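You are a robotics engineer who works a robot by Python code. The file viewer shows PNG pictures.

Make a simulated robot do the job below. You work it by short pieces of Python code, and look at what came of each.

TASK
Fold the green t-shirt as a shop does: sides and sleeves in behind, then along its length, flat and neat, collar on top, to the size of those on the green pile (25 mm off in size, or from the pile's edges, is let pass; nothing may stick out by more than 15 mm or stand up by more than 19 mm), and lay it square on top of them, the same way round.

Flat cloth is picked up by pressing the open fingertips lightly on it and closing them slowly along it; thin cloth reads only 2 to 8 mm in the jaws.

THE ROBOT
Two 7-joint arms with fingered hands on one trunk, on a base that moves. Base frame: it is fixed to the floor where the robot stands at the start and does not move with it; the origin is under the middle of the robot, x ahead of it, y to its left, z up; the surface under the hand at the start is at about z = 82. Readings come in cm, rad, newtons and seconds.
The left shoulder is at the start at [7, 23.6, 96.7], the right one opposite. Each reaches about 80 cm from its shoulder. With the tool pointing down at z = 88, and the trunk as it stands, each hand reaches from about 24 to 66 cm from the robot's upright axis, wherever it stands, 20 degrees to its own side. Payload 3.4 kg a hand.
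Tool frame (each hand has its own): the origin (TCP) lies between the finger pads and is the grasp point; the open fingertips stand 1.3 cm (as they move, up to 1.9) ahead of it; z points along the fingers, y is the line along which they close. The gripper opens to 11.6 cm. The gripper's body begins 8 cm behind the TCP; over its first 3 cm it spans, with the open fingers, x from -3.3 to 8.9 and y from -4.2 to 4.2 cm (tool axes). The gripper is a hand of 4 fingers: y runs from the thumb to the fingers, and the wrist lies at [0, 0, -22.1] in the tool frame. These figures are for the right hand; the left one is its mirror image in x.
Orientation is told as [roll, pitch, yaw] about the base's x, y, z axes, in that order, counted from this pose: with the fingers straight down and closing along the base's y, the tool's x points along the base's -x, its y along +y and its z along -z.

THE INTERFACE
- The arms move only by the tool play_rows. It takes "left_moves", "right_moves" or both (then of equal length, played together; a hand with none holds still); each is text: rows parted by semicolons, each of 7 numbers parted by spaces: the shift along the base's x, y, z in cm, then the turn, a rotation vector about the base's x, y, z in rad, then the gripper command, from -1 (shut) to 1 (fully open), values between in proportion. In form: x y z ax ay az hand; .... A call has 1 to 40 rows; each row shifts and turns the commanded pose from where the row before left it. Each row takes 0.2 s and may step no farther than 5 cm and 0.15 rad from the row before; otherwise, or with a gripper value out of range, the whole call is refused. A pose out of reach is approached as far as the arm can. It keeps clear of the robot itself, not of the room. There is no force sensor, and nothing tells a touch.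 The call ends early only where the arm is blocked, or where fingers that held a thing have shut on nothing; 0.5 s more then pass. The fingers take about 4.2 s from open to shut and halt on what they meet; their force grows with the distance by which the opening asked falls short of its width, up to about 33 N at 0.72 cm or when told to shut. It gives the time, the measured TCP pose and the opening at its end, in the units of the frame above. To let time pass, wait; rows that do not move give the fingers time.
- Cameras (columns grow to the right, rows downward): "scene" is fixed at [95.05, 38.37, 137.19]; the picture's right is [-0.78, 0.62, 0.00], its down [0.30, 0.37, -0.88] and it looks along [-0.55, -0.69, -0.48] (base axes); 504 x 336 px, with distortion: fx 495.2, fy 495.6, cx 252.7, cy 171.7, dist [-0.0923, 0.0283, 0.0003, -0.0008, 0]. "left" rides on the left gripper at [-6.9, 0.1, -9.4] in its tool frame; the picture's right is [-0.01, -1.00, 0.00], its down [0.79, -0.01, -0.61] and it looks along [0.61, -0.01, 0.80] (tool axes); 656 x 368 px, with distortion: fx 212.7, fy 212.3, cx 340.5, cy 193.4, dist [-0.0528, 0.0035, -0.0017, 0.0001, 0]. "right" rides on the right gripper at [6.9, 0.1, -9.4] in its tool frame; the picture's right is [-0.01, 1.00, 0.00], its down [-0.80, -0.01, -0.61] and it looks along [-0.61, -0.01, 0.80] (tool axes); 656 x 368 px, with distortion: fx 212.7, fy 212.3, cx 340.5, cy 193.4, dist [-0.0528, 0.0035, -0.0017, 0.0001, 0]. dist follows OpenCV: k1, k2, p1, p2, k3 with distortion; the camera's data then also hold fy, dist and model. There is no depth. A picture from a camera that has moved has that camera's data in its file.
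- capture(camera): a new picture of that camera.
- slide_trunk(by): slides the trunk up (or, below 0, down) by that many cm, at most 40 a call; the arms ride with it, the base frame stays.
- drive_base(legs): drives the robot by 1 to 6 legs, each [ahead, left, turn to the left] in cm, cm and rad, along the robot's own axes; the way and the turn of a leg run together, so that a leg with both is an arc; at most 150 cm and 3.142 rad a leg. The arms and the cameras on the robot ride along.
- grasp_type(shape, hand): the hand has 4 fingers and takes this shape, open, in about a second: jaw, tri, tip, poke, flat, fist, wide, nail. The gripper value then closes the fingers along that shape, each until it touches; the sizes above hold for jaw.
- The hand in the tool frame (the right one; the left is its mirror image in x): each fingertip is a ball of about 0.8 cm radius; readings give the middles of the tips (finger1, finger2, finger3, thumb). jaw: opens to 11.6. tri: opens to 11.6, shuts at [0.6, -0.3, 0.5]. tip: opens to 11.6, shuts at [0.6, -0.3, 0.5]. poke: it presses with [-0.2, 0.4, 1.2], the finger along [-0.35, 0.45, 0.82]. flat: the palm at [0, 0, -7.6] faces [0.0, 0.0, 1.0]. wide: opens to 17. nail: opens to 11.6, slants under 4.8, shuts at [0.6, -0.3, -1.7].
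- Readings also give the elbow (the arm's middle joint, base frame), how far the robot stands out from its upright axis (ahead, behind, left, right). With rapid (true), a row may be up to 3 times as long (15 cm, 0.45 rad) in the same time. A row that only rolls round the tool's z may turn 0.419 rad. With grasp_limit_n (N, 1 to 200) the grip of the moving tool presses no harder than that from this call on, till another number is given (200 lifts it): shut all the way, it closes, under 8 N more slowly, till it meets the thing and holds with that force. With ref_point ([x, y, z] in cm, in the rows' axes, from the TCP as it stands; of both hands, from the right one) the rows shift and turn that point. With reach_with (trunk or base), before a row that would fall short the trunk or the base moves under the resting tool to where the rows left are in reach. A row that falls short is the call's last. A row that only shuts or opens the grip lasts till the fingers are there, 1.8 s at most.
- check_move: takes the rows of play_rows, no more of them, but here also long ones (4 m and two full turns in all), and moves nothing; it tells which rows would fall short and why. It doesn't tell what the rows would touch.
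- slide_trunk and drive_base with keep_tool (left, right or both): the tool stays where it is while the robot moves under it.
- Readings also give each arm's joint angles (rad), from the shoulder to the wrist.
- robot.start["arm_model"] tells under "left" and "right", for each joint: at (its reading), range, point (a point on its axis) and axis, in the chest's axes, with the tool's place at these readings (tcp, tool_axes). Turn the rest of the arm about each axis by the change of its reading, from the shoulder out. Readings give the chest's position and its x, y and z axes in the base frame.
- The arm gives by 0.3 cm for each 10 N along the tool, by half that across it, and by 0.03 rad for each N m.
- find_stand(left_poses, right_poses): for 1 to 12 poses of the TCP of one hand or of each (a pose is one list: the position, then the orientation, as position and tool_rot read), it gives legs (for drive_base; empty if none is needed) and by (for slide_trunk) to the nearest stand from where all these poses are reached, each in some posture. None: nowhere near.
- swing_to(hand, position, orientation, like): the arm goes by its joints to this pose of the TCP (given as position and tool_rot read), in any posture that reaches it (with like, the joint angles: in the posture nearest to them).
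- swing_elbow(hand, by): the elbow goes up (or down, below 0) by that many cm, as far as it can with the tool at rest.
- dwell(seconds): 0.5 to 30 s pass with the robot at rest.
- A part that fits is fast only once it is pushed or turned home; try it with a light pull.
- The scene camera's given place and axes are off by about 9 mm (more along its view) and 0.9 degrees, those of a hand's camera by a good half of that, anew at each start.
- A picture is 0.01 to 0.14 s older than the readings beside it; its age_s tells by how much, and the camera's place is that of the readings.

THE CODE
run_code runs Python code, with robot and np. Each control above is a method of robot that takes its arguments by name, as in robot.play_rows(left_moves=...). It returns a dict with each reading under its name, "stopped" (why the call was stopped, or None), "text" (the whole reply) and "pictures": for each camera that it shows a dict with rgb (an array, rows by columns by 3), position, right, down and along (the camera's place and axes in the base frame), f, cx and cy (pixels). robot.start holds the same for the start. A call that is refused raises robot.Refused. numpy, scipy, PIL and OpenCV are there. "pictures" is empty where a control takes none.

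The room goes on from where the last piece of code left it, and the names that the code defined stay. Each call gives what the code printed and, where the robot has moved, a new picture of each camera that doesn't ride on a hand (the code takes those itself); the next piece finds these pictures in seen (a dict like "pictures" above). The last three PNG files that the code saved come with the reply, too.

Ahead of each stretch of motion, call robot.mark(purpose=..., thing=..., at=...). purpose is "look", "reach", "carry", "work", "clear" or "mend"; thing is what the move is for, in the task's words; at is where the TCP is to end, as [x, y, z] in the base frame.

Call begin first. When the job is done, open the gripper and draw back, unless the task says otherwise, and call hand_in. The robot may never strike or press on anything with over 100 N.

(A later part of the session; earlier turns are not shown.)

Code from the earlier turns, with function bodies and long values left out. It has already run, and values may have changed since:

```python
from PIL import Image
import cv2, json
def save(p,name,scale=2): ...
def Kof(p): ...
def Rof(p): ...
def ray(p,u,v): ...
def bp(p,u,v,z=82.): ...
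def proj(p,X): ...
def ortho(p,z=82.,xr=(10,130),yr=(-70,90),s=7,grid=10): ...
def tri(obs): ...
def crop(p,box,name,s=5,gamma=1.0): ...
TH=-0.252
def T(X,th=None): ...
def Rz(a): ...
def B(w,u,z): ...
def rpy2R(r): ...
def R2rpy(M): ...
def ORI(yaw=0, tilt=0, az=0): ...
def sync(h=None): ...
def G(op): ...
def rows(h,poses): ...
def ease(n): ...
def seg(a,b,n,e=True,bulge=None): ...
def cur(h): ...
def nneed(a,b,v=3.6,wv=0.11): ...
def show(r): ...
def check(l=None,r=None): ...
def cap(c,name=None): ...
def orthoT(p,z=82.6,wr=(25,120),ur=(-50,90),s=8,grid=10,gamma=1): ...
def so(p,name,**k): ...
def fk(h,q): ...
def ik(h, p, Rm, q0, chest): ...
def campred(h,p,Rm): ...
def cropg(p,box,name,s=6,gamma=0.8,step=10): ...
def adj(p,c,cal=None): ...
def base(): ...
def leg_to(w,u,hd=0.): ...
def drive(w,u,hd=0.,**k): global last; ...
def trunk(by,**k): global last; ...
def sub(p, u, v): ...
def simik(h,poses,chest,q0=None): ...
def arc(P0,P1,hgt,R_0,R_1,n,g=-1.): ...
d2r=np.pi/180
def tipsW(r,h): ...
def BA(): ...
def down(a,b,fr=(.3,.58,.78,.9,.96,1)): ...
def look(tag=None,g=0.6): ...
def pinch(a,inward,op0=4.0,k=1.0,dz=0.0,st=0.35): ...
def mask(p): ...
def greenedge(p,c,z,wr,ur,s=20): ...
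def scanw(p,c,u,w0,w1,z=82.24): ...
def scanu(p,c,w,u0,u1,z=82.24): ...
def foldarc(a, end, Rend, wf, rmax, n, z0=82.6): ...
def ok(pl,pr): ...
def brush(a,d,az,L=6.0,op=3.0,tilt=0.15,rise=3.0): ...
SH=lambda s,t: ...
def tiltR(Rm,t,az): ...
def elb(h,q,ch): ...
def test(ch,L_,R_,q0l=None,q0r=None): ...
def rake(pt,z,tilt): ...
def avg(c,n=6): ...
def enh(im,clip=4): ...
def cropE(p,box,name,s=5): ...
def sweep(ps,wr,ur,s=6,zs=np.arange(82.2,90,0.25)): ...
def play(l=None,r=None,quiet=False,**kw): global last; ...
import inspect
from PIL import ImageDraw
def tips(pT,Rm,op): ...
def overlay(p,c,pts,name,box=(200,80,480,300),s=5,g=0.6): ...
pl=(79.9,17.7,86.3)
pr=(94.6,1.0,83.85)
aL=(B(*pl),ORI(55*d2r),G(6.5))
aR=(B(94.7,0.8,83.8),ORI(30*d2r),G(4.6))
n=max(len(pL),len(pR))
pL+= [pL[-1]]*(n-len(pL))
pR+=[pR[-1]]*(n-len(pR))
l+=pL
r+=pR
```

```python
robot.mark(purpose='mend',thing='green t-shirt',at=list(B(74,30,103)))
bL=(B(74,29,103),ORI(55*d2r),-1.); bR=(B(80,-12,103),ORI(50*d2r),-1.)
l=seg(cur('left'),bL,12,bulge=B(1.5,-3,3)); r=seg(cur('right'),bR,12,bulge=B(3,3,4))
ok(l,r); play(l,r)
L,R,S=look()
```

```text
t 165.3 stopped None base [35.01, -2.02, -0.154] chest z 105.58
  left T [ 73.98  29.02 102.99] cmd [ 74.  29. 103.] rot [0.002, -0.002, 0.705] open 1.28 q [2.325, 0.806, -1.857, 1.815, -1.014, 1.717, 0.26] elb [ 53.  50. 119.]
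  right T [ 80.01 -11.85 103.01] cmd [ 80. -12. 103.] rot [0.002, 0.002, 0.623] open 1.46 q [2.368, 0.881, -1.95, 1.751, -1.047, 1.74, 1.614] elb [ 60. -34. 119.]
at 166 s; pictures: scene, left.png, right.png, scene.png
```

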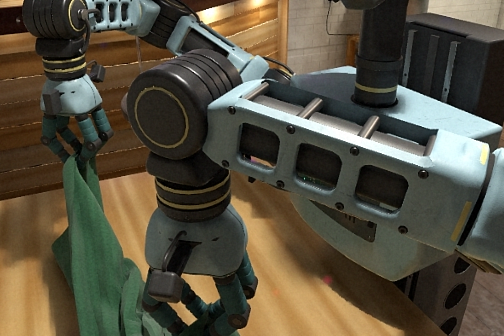

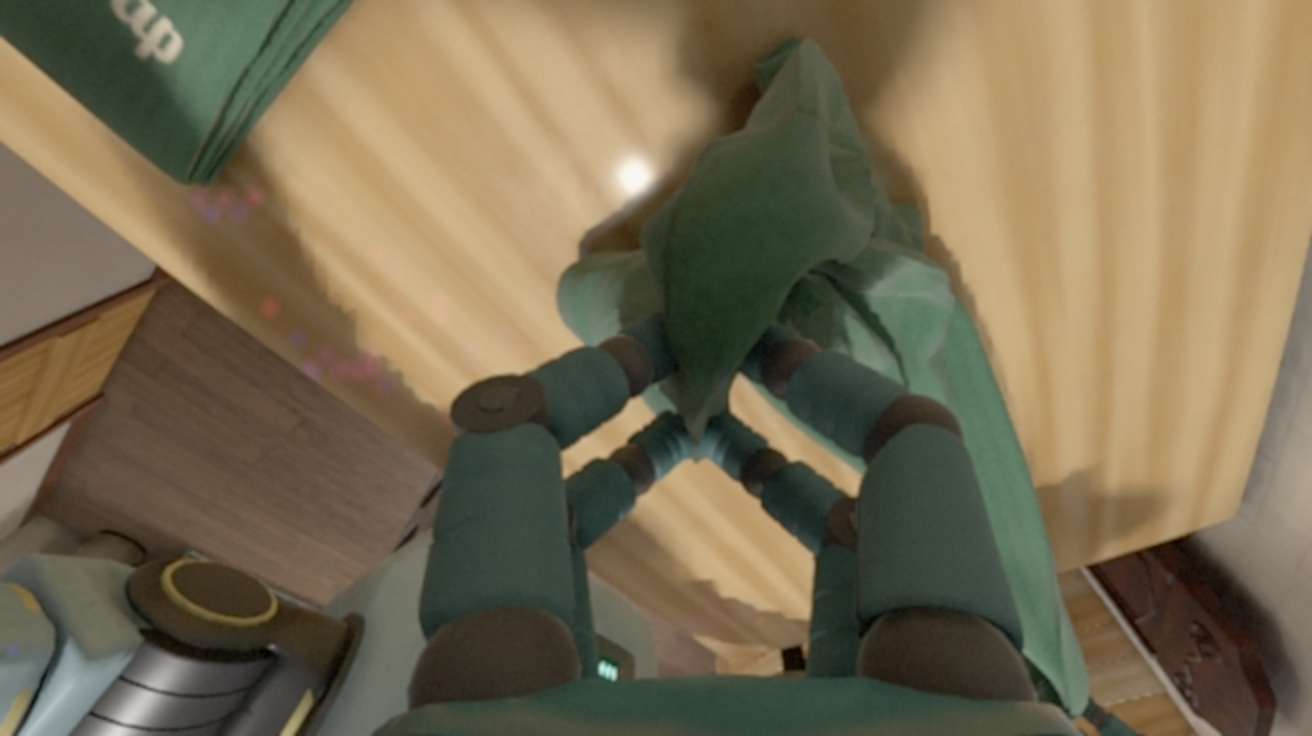

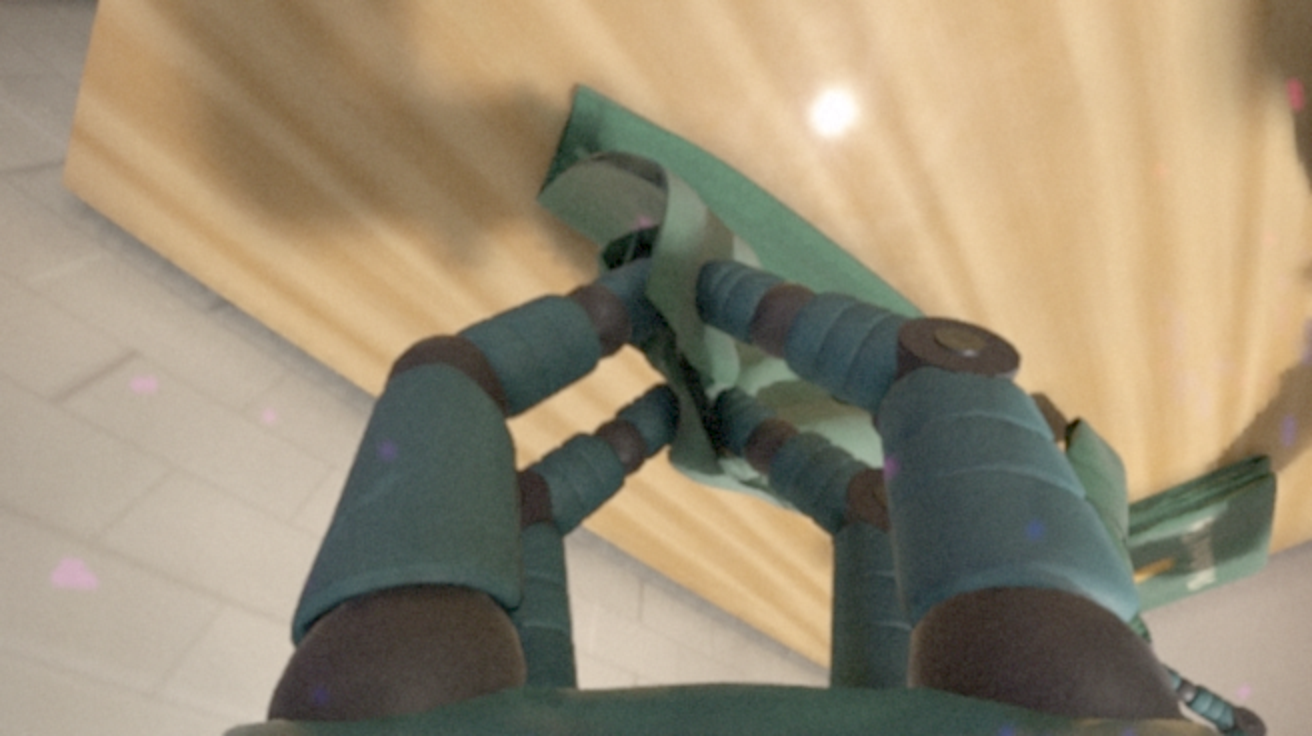

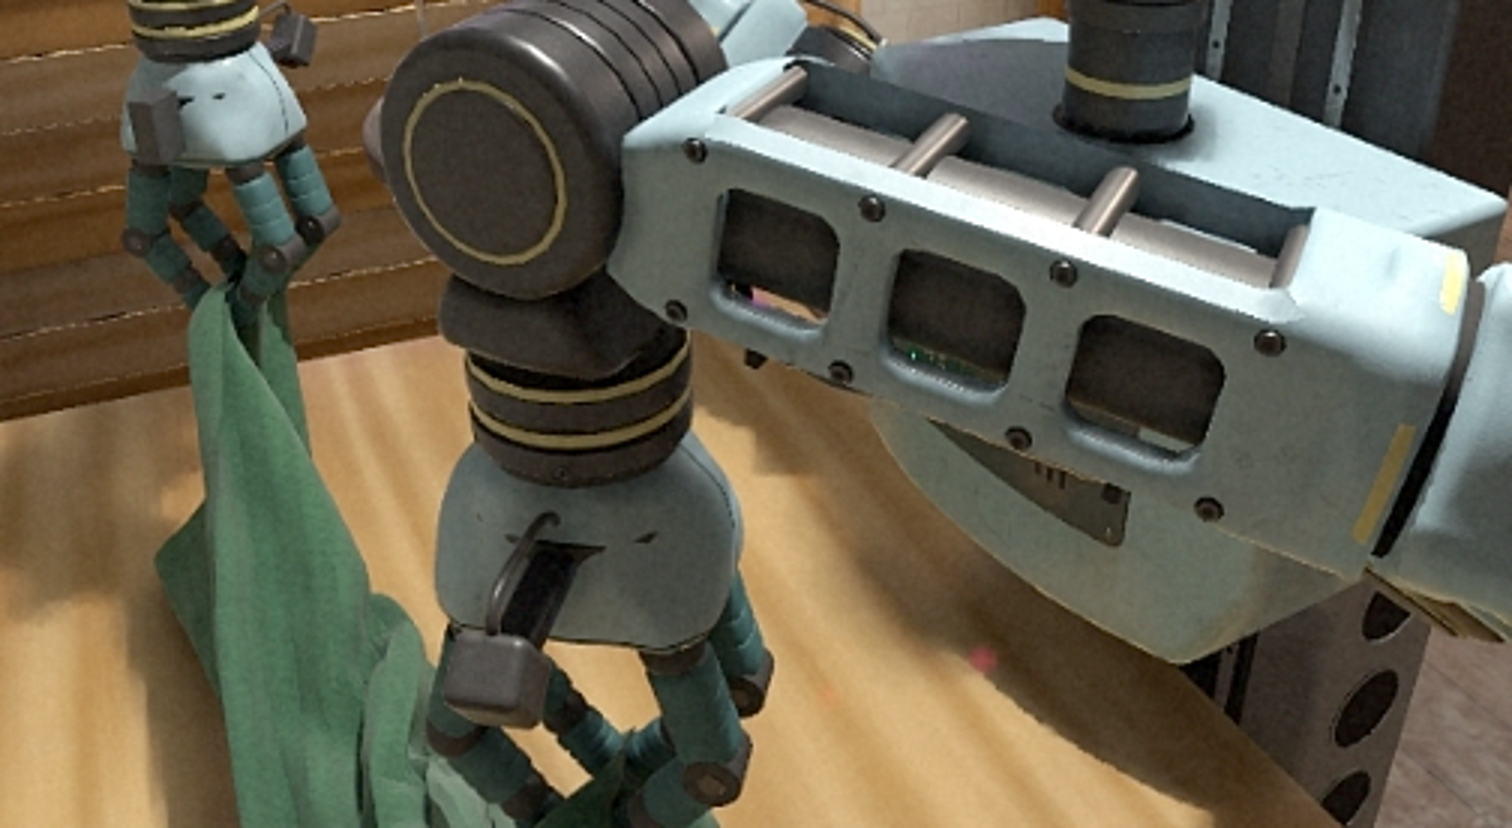

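```python
def relT(x,y,z,b=None):
    w,u,h=base() if b is None else b
    return (w+x*np.cos(h)-y*np.sin(h),u+x*np.sin(h)+y*np.cos(h),z)
hd=base()[2]
robot.mark(purpose='mend',thing='green t-shirt',at=list(B(26,27,112)))
bL=(B(*relT(38,27,112)),ORI(hd+60*d2r),-1.); bR=(B(*relT(38,-27,112)),ORI(hd+60*d2r),-1.)
l=seg(cur('left'),bL,8); r=seg(cur('right'),bR,8)
ok(l,r); play(l,r)
L,R,S=look()
```

```text
t 168.0 stopped None base [35.01, -2.02, -0.154] chest z 105.62
  left T [ 69.49  37.47 111.93] cmd [ 69.58  37.36 112.  ] rot [0.002, 0.002, 0.894] open 1.28 q [2.529, 0.972, -1.843, 1.709, -0.951, 2.012, 0.278] elb [ 47.  53. 120.]
  right T [ 74.85 -16.22 111.98] cmd [ 74.87 -16.38 112.  ] rot [0.002, 0.0, 0.894] open 1.45 q [2.531, 0.972, -1.841, 1.71, -0.948, 2.012, 1.335] elb [ 56. -36. 120.]
at 169 s; pictures: scene, left.png, right.png, scene.png
```

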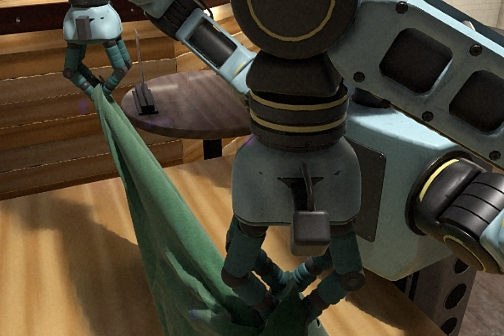

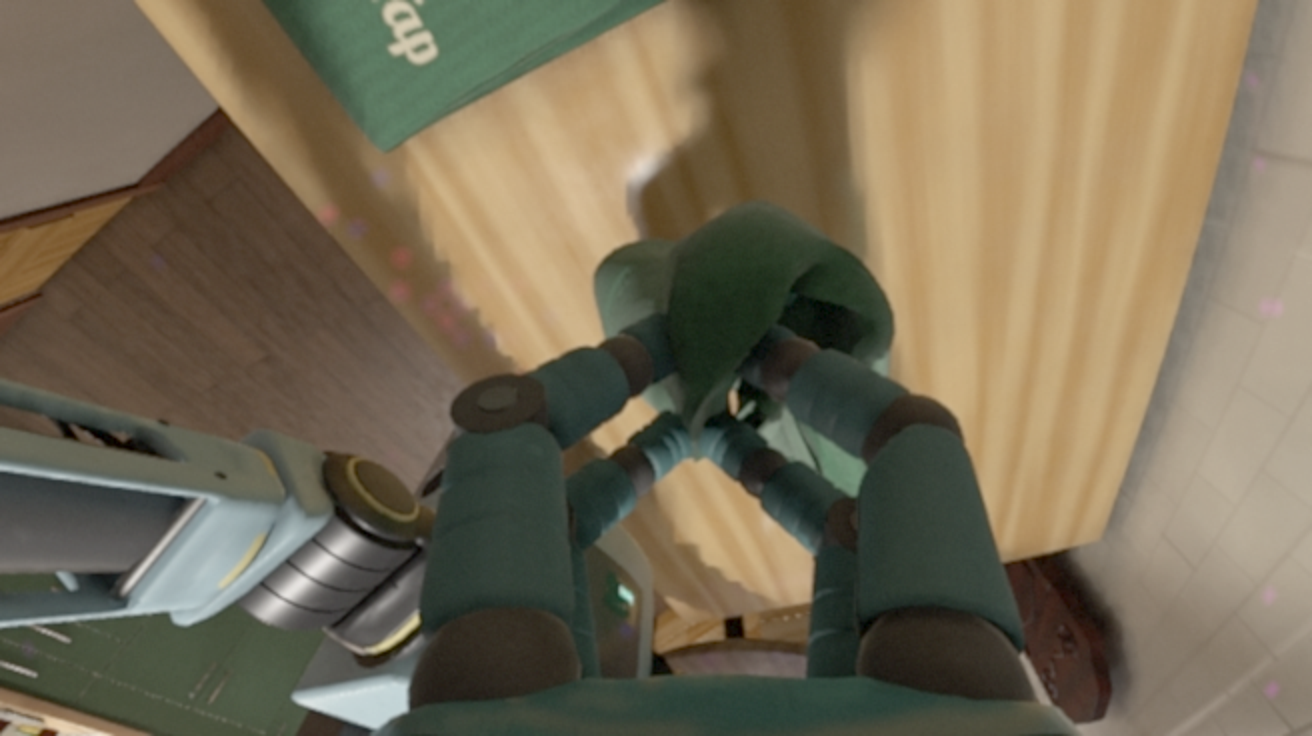

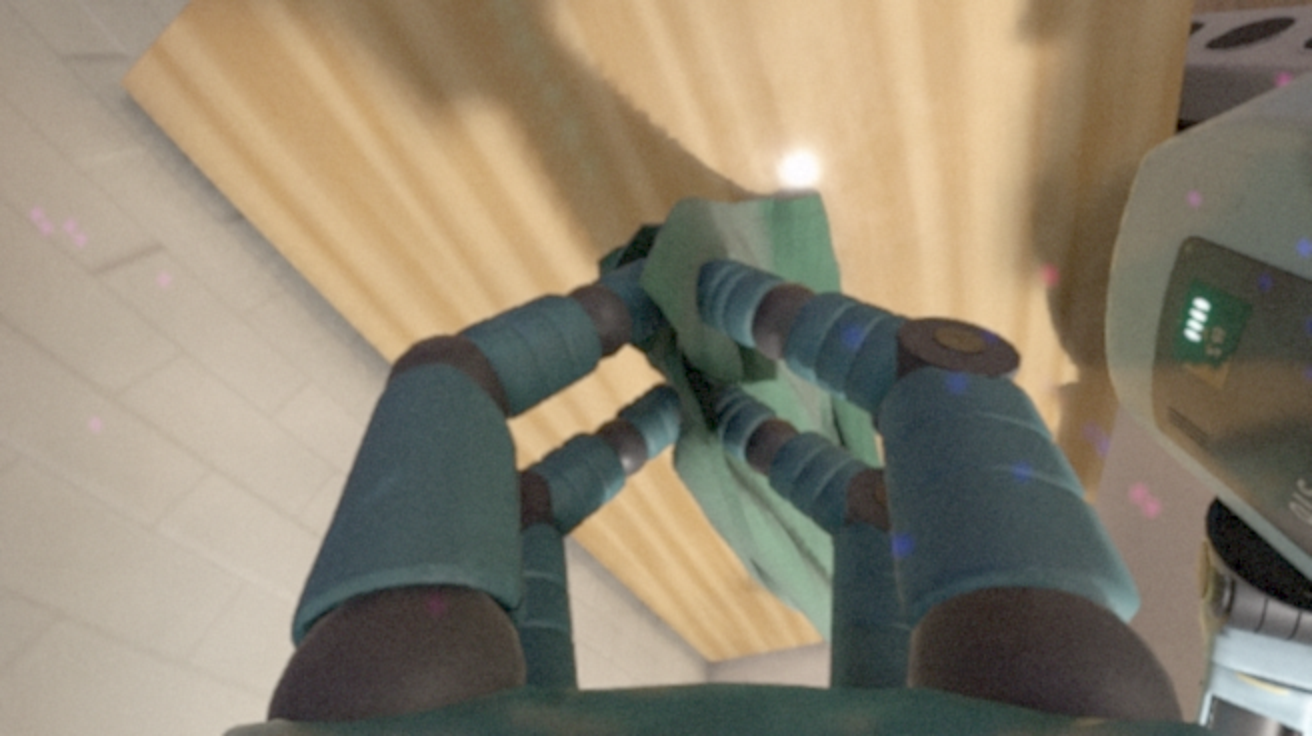

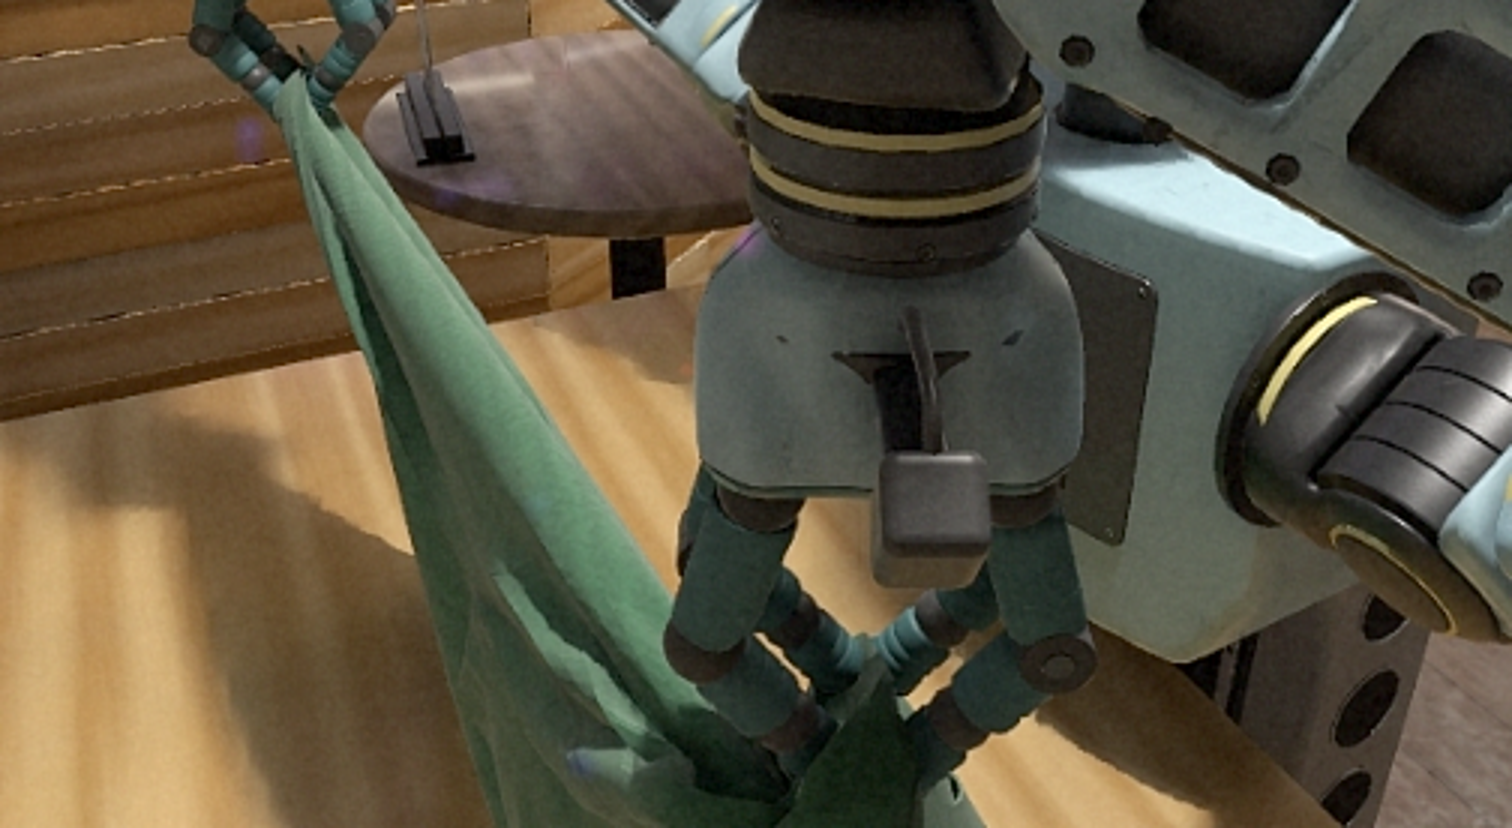

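```python
robot.mark(purpose='mend',thing='green t-shirt',at=list(B(24,27,112)))
drive(-14,0,0.)
L,R,S=look()
crop(avg('scene'),(150,0,504,336),'scene.png',4,0.7)
```

```text
t 172.0 stopped None base [-13.73, 3.37, -0.244] chest z 105.62
  left T [ 24.27  27.02 111.82] cmd [ 24.27  27.02 111.82] rot [0.004, 0.003, 0.799] open 1.28 q [2.525, 0.969, -1.843, 1.705, -0.953, 2.012, 0.276] elb [  4.  44. 120.]
  right T [ 24.51 -26.9  111.86] cmd [ 24.51 -26.9  111.86] rot [0.004, 0.002, 0.799] open 1.45 q [2.529, 0.97, -1.845, 1.709, -0.949, 2.011, 1.333] elb [  4. -45. 120.]
base T [-14.137  -0.16    0.008]
at 175 s; pictures: scene, left.png, right.png, scene.png
```

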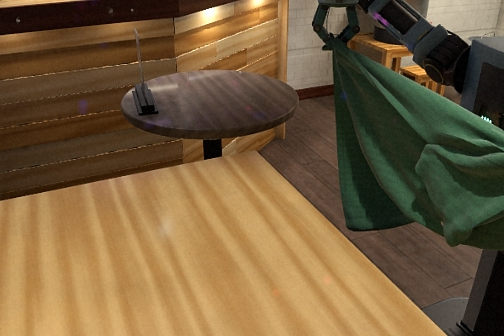

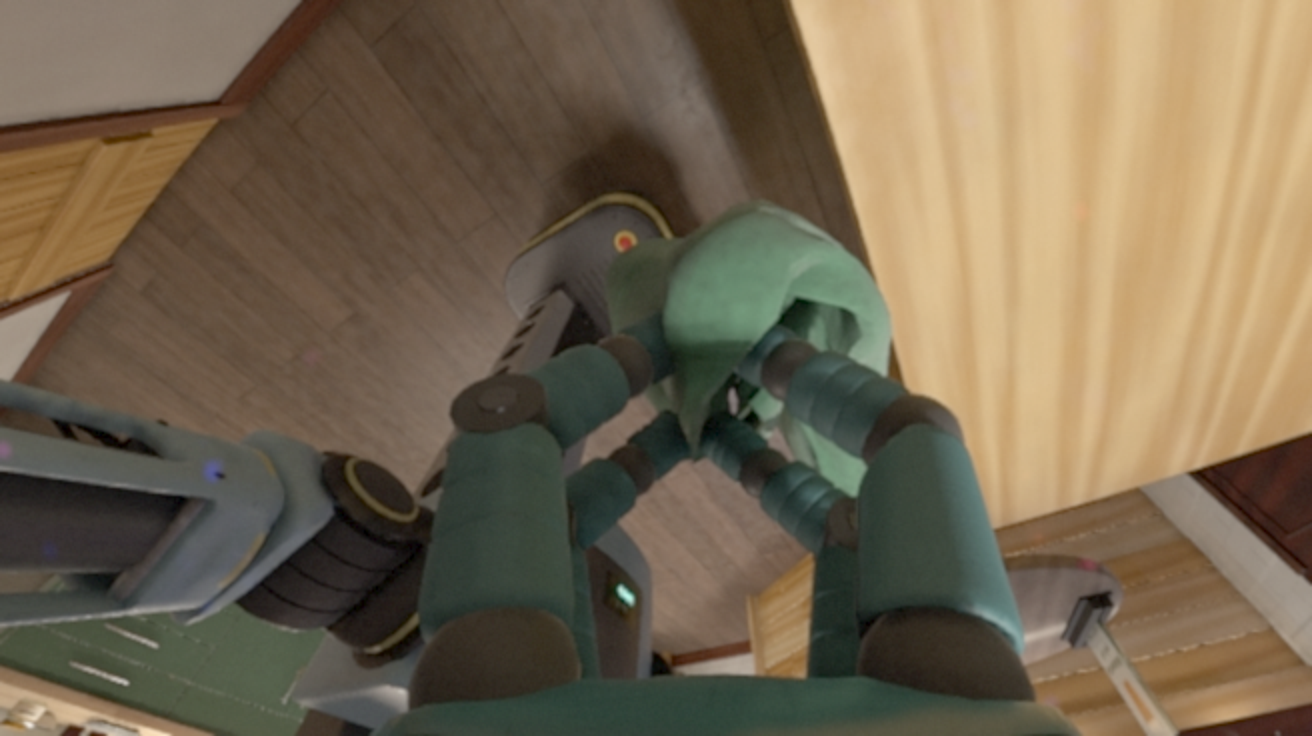

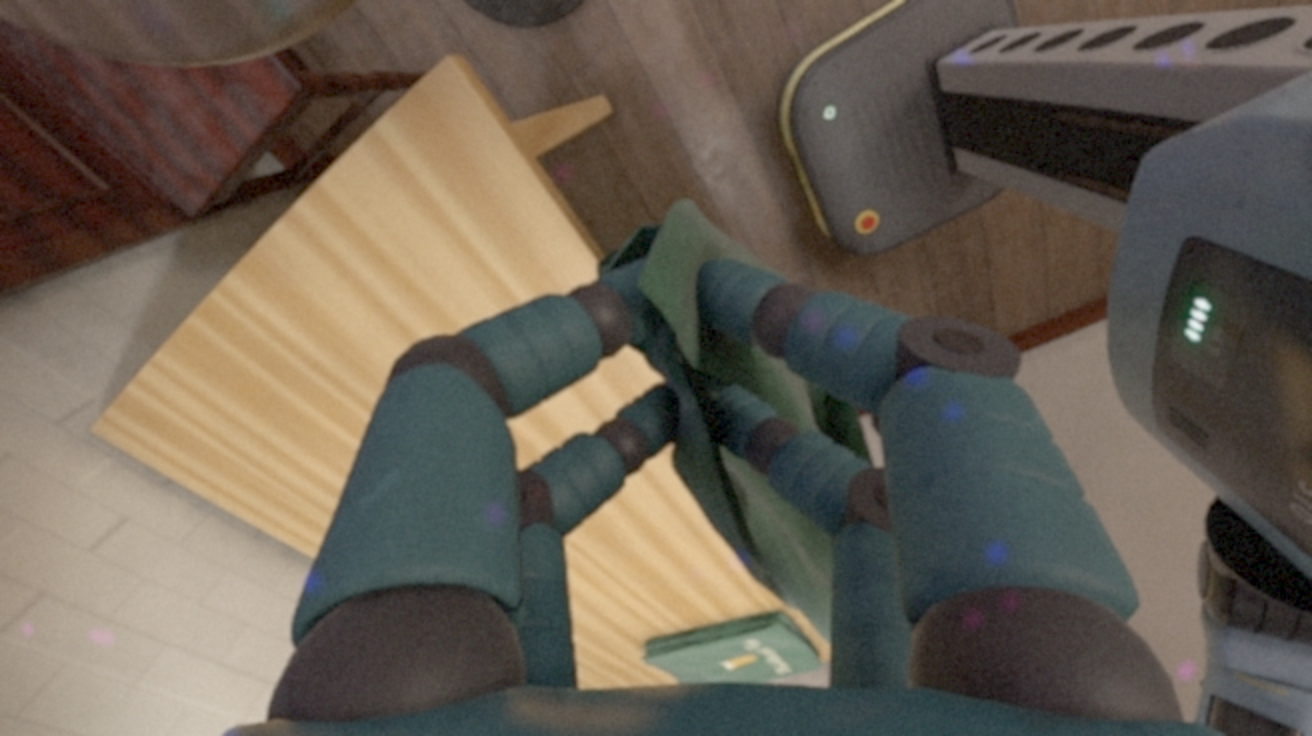

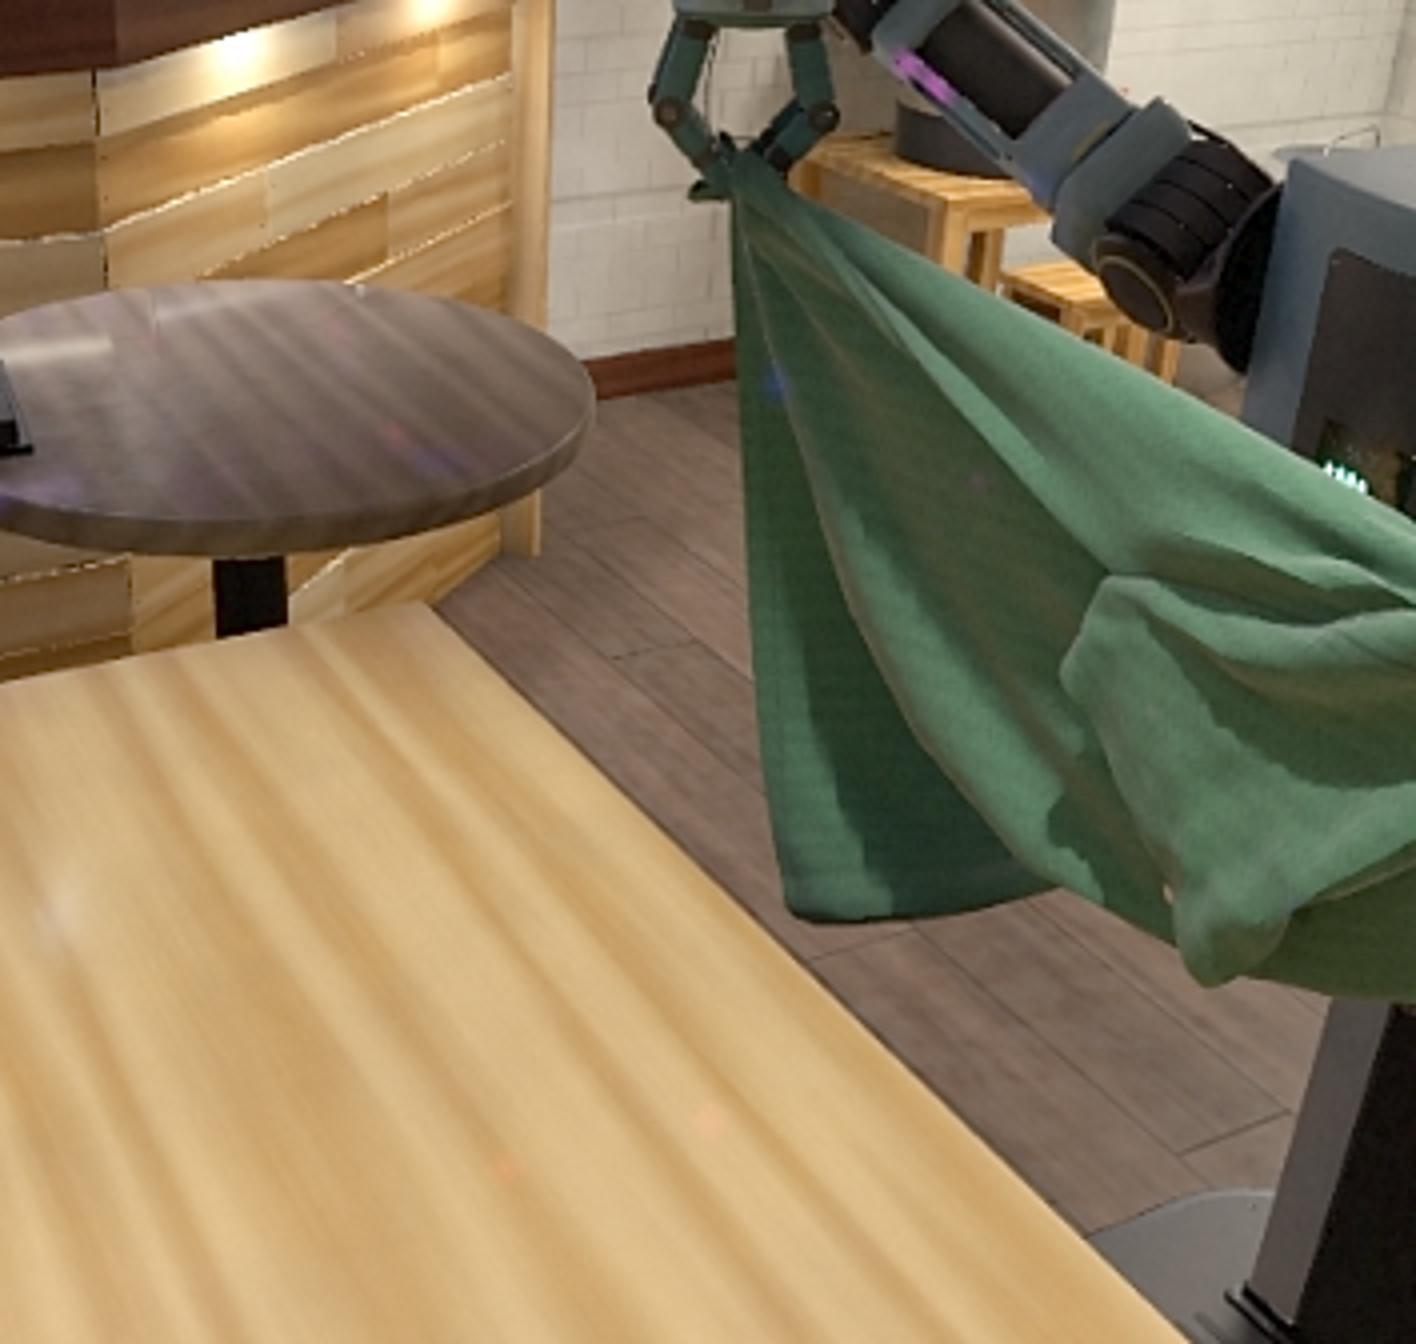

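```python
def orthoV(p,w=24.4,ur=(-40,40),zr=(40,125),s=12,gamma=0.6):
    us=ur[0]+np.arange(int((ur[1]-ur[0])*s))/s; zs=zr[1]-np.arange(int((zr[1]-zr[0])*s))/s
    U,Z=np.meshgrid(us,zs); W=np.stack([np.full_like(U,w),U,Z],-1)@Rz(TH).T
    u,v=proj(p,W); src=(255*(p['rgb']/255.)**gamma).astype('u1')
    im=np.ascontiguousarray(cv2.remap(src,u.astype('f4'),v.astype('f4'),cv2.INTER_CUBIC)); ov=im.copy()
    for z in range(int(np.ceil(zr[0]/10))*10,int(zr[1])+1,10):
        r=int((zr[1]-z)*s); cv2.line(ov,(0,r),(im.shape[1],r),(255,255,255),1)
        for I in (im,ov): cv2.putText(I,str(z),(2,r-2),0,0.5,(255,255,0),1)
    for y in range(int(np.ceil(ur[0]/10))*10,int(ur[1])+1,10):
        c=int((y-ur[0])*s); cv2.line(ov,(c,0),(c,im.shape[0]),(255,255,255),1)
        for I in (im,ov): cv2.putText(I,str(y),(c+2,14),0,0.5,(255,255,0),1)
    return cv2.addWeighted(im,0.8,ov,0.2,0)
S=avg('scene'); Image.fromarray(orthoV(adj(S,'scene'))).save('o.png')
La=avg('left'); Ra=avg('right')
crop(La,(260,70,480,290),'left.png',5,0.6); crop(Ra,(260,70,500,360),'right.png',4,0.45)
```

```text
at 175 s; pictures: o.png, left.png, right.png
```

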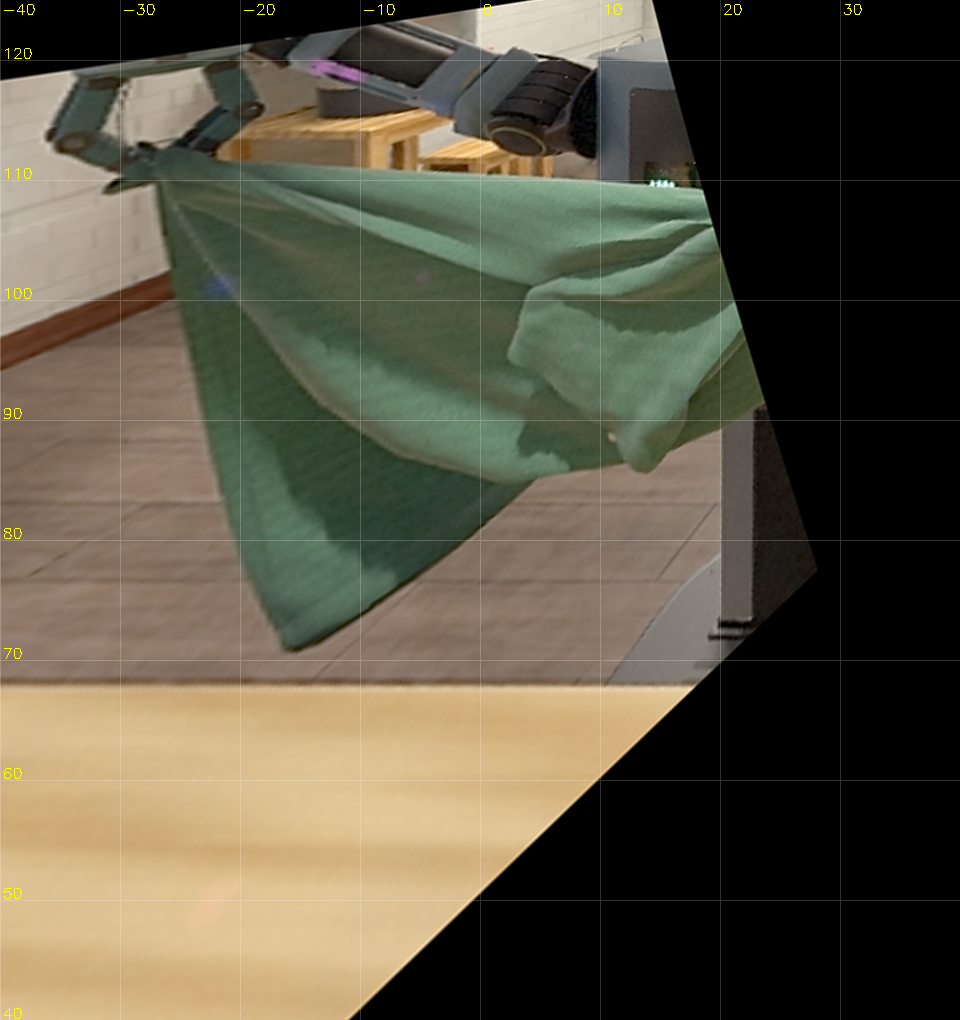

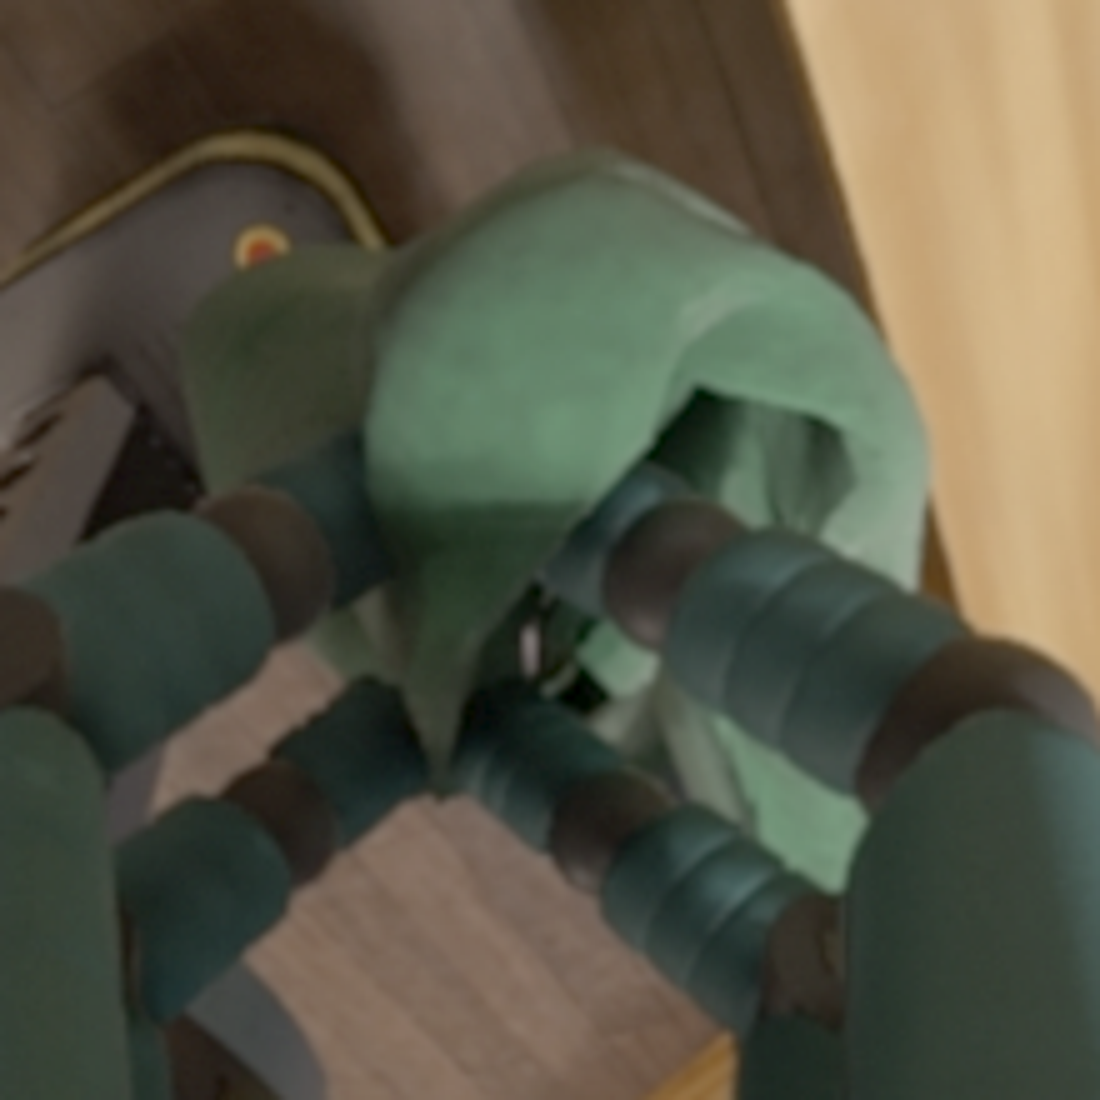

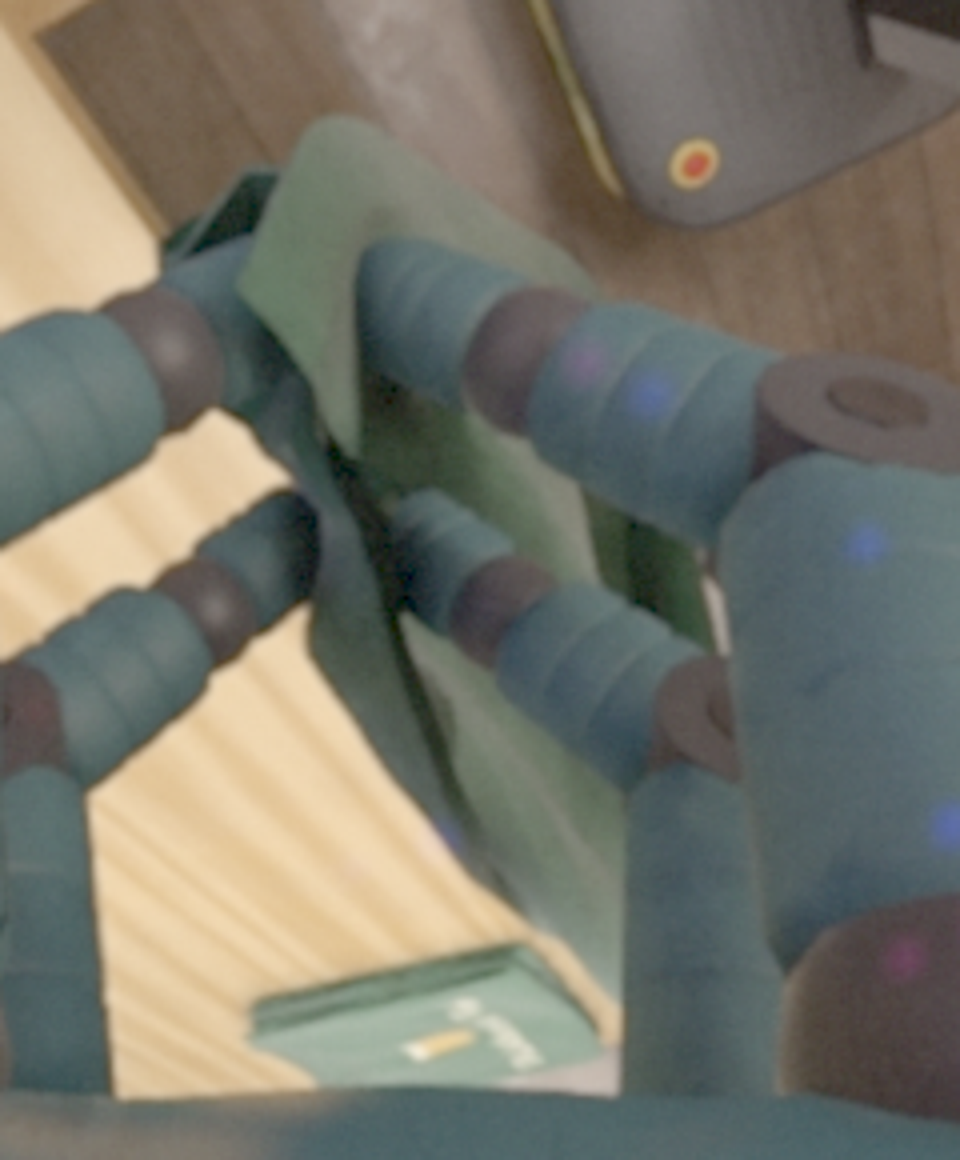

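```python
Sa=adj(S,'scene')
for px in [(298,103),(122,103),(210,70),(210,130),(270,122)]: print(px,T(bp(Sa,*px,76)).round(0))
robot.mark(purpose='look',thing='green t-shirt',at=list(B(24,9,110)))
a,b=cur('left'),cur('right')
l=seg(a,(a[0]+B(0,-18,-2),a[1],-1.),10); r=seg(b,(b[0]+B(0,-18,-2),b[1],-1.),10)
ok(l,r); play(l,r)
S=avg('scene'); Image.fromarray(orthoV(adj(S,'scene'),ur=(-55,30),zr=(55,125),s=14)).save('o.png')
crop(S,(220,0,504,300),'scene.png',5,0.6)
```

```text
(298, 103) [  2. -80.  76.]
(122, 103) [  58. -107.   76.]
(210, 70) [  17. -130.   76.]
(210, 130) [ 38. -71.  76.]
(270, 122) [ 19. -69.  76.]
right hand would fall short: row 9 (row 9: joint 1, 6 at its end (1 is at the shoulder); short by 1.5 cm and 0.0 rad; another posture of the arm reaches the last pose; with reach_with the robot looks for a place from which the rows are in reach)
left fingertips at the last pose, as now bent (base frame): [[26.3, 4.6, 109.7], [23.6, 1.9, 109.7], [24.8, 0.8, 109.7], [27.5, 3.3, 109.7]]
right fingertips at the last pose, as now bent (base frame): [[10.6, -50.5, 110.0], [13.1, -47.7, 109.8], [14.2, -48.8, 109.8], [11.7, -51.5, 109.9]]
Traceback (most recent call last):
  File "code79", line 6, in <module>
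    ok(l,r); play(l,r)
    ~~^^^^^
  File "code27", line 19, in ok
    if 'every row is in reach' not in t: print(t); raise Exception('reach')
                                                   ^^^^^^^^^^^^^^^^^^^^^^^^
Exception: reach
at 175 s; pictures: scene
```

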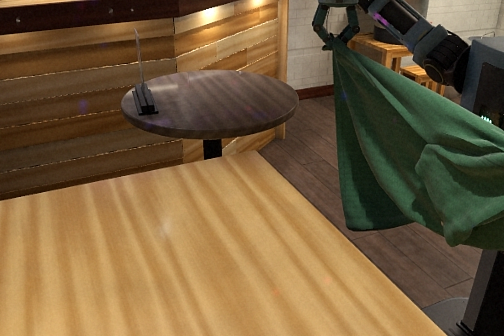

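```python
robot.mark(purpose='look',thing='green t-shirt',at=list(B(22,7,112)))
drive(-14,-22,0.08)
S=avg('scene'); Image.fromarray(orthoV(adj(S,'scene'),w=24,ur=(-55,30),zr=(55,125),s=14)).save('o.png')
crop(S,(230,0,504,270),'scene.png',5,0.6)
```

```text
t 177.5 stopped None base [-19.14, -17.64, -0.175] chest z 105.62
  left T [ 22.19   7.76 111.92] cmd [ 22.19   7.76 111.92] rot [0.002, 0.0, 0.866] open 1.28 q [2.525, 0.97, -1.843, 1.707, -0.951, 2.011, 0.278] elb [  0.  24. 120.]
  right T [ 26.1  -45.94 111.89] cmd [ 26.1  -45.94 111.89] rot [0.002, 0.0, 0.867] open 1.45 q [2.531, 0.97, -1.845, 1.712, -0.948, 2.011, 1.335] elb [  7. -65. 120.]
base T [-14.137 -21.855   0.077]
at 179 s; pictures: scene, o.png, scene.png
```

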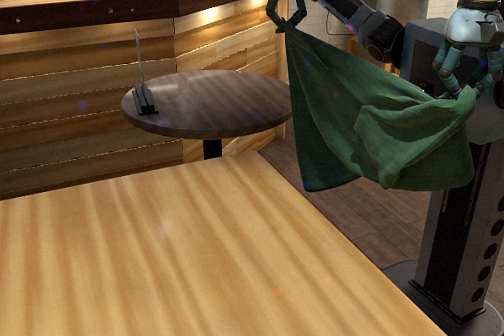

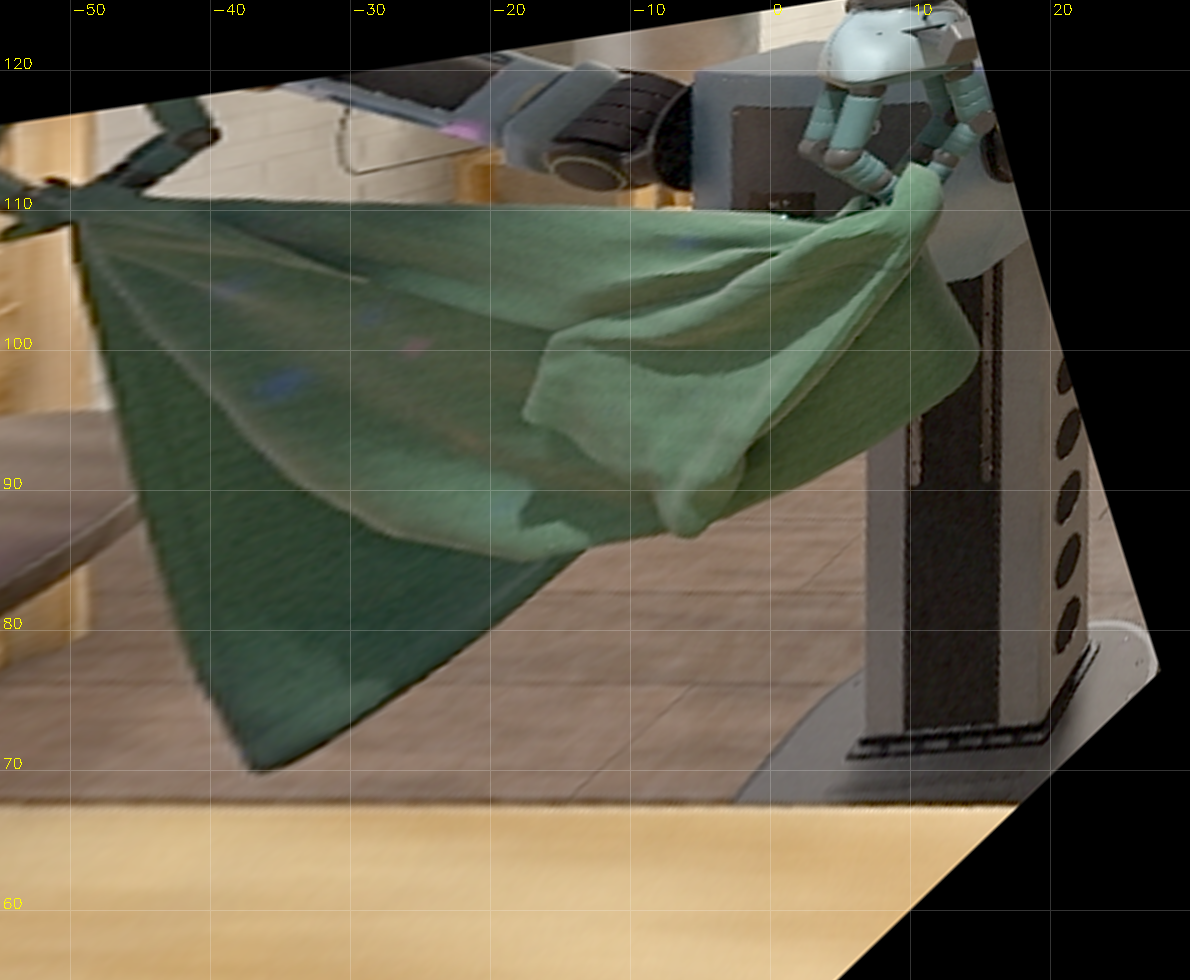

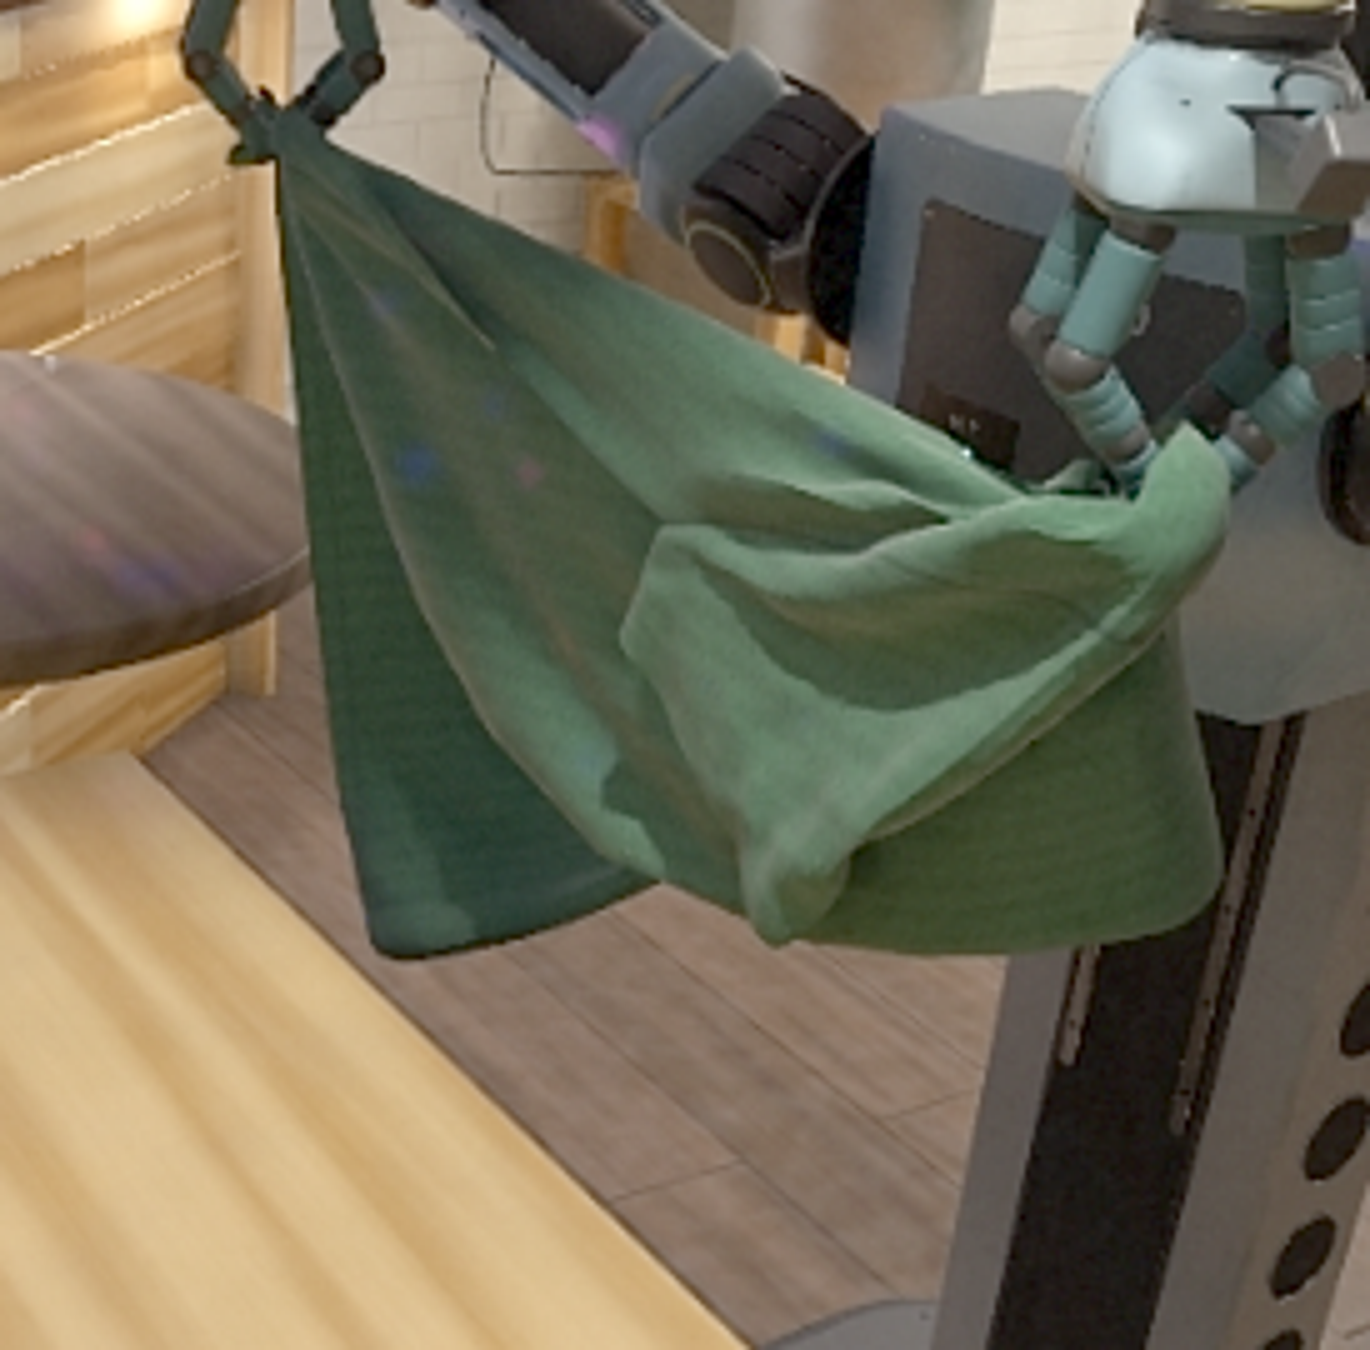

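```python
La=avg('left',12); S=avg('scene',12)
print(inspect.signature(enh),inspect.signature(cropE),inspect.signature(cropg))
def zoom(p,box,name,s=8,g=0.55,cl=2.5):
    a=(255*(p['rgb']/255.)**g).astype('u1')[box[1]:box[3],box[0]:box[2]]
    a=cv2.resize(a,None,fx=s,fy=s,interpolation=cv2.INTER_CUBIC)
    if cl:
        lab=cv2.cvtColor(a,cv2.COLOR_RGB2LAB); lab[...,0]=cv2.createCLAHE(cl,(4,4)).apply(lab[...,0]); a=cv2.cvtColor(lab,cv2.COLOR_LAB2RGB)
    a=np.ascontiguousarray(a); st=20 if box[2]-box[0]>110 else 10
    for x in range((box[0]//st+1)*st,box[2],st): cv2.putText(a,str(x),(int((x-box[0]+.5)*s)-12,14),0,0.45,(255,255,0),1); cv2.line(a,(int((x-box[0]+.5)*s),16),(int((x-box[0]+.5)*s),26),(255,255,0),1)
    for y in range((box[1]//st+1)*st,box[3],st): cv2.putText(a,str(y),(12,int((y-box[1]+.5)*s)+4),0,0.45,(255,255,0),1); cv2.line(a,(0,int((y-box[1]+.5)*s)),(10,int((y-box[1]+.5)*s)),(255,255,0),1)
    Image.fromarray(a).save(name)
zoom(La,(290,90,460,260),'left.png',7)
zoom(S,(400,65,495,160),'scene.png',12)
```

```text
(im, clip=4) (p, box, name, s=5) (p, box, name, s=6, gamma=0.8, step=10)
at 179 s; pictures: left.png, scene.png
```

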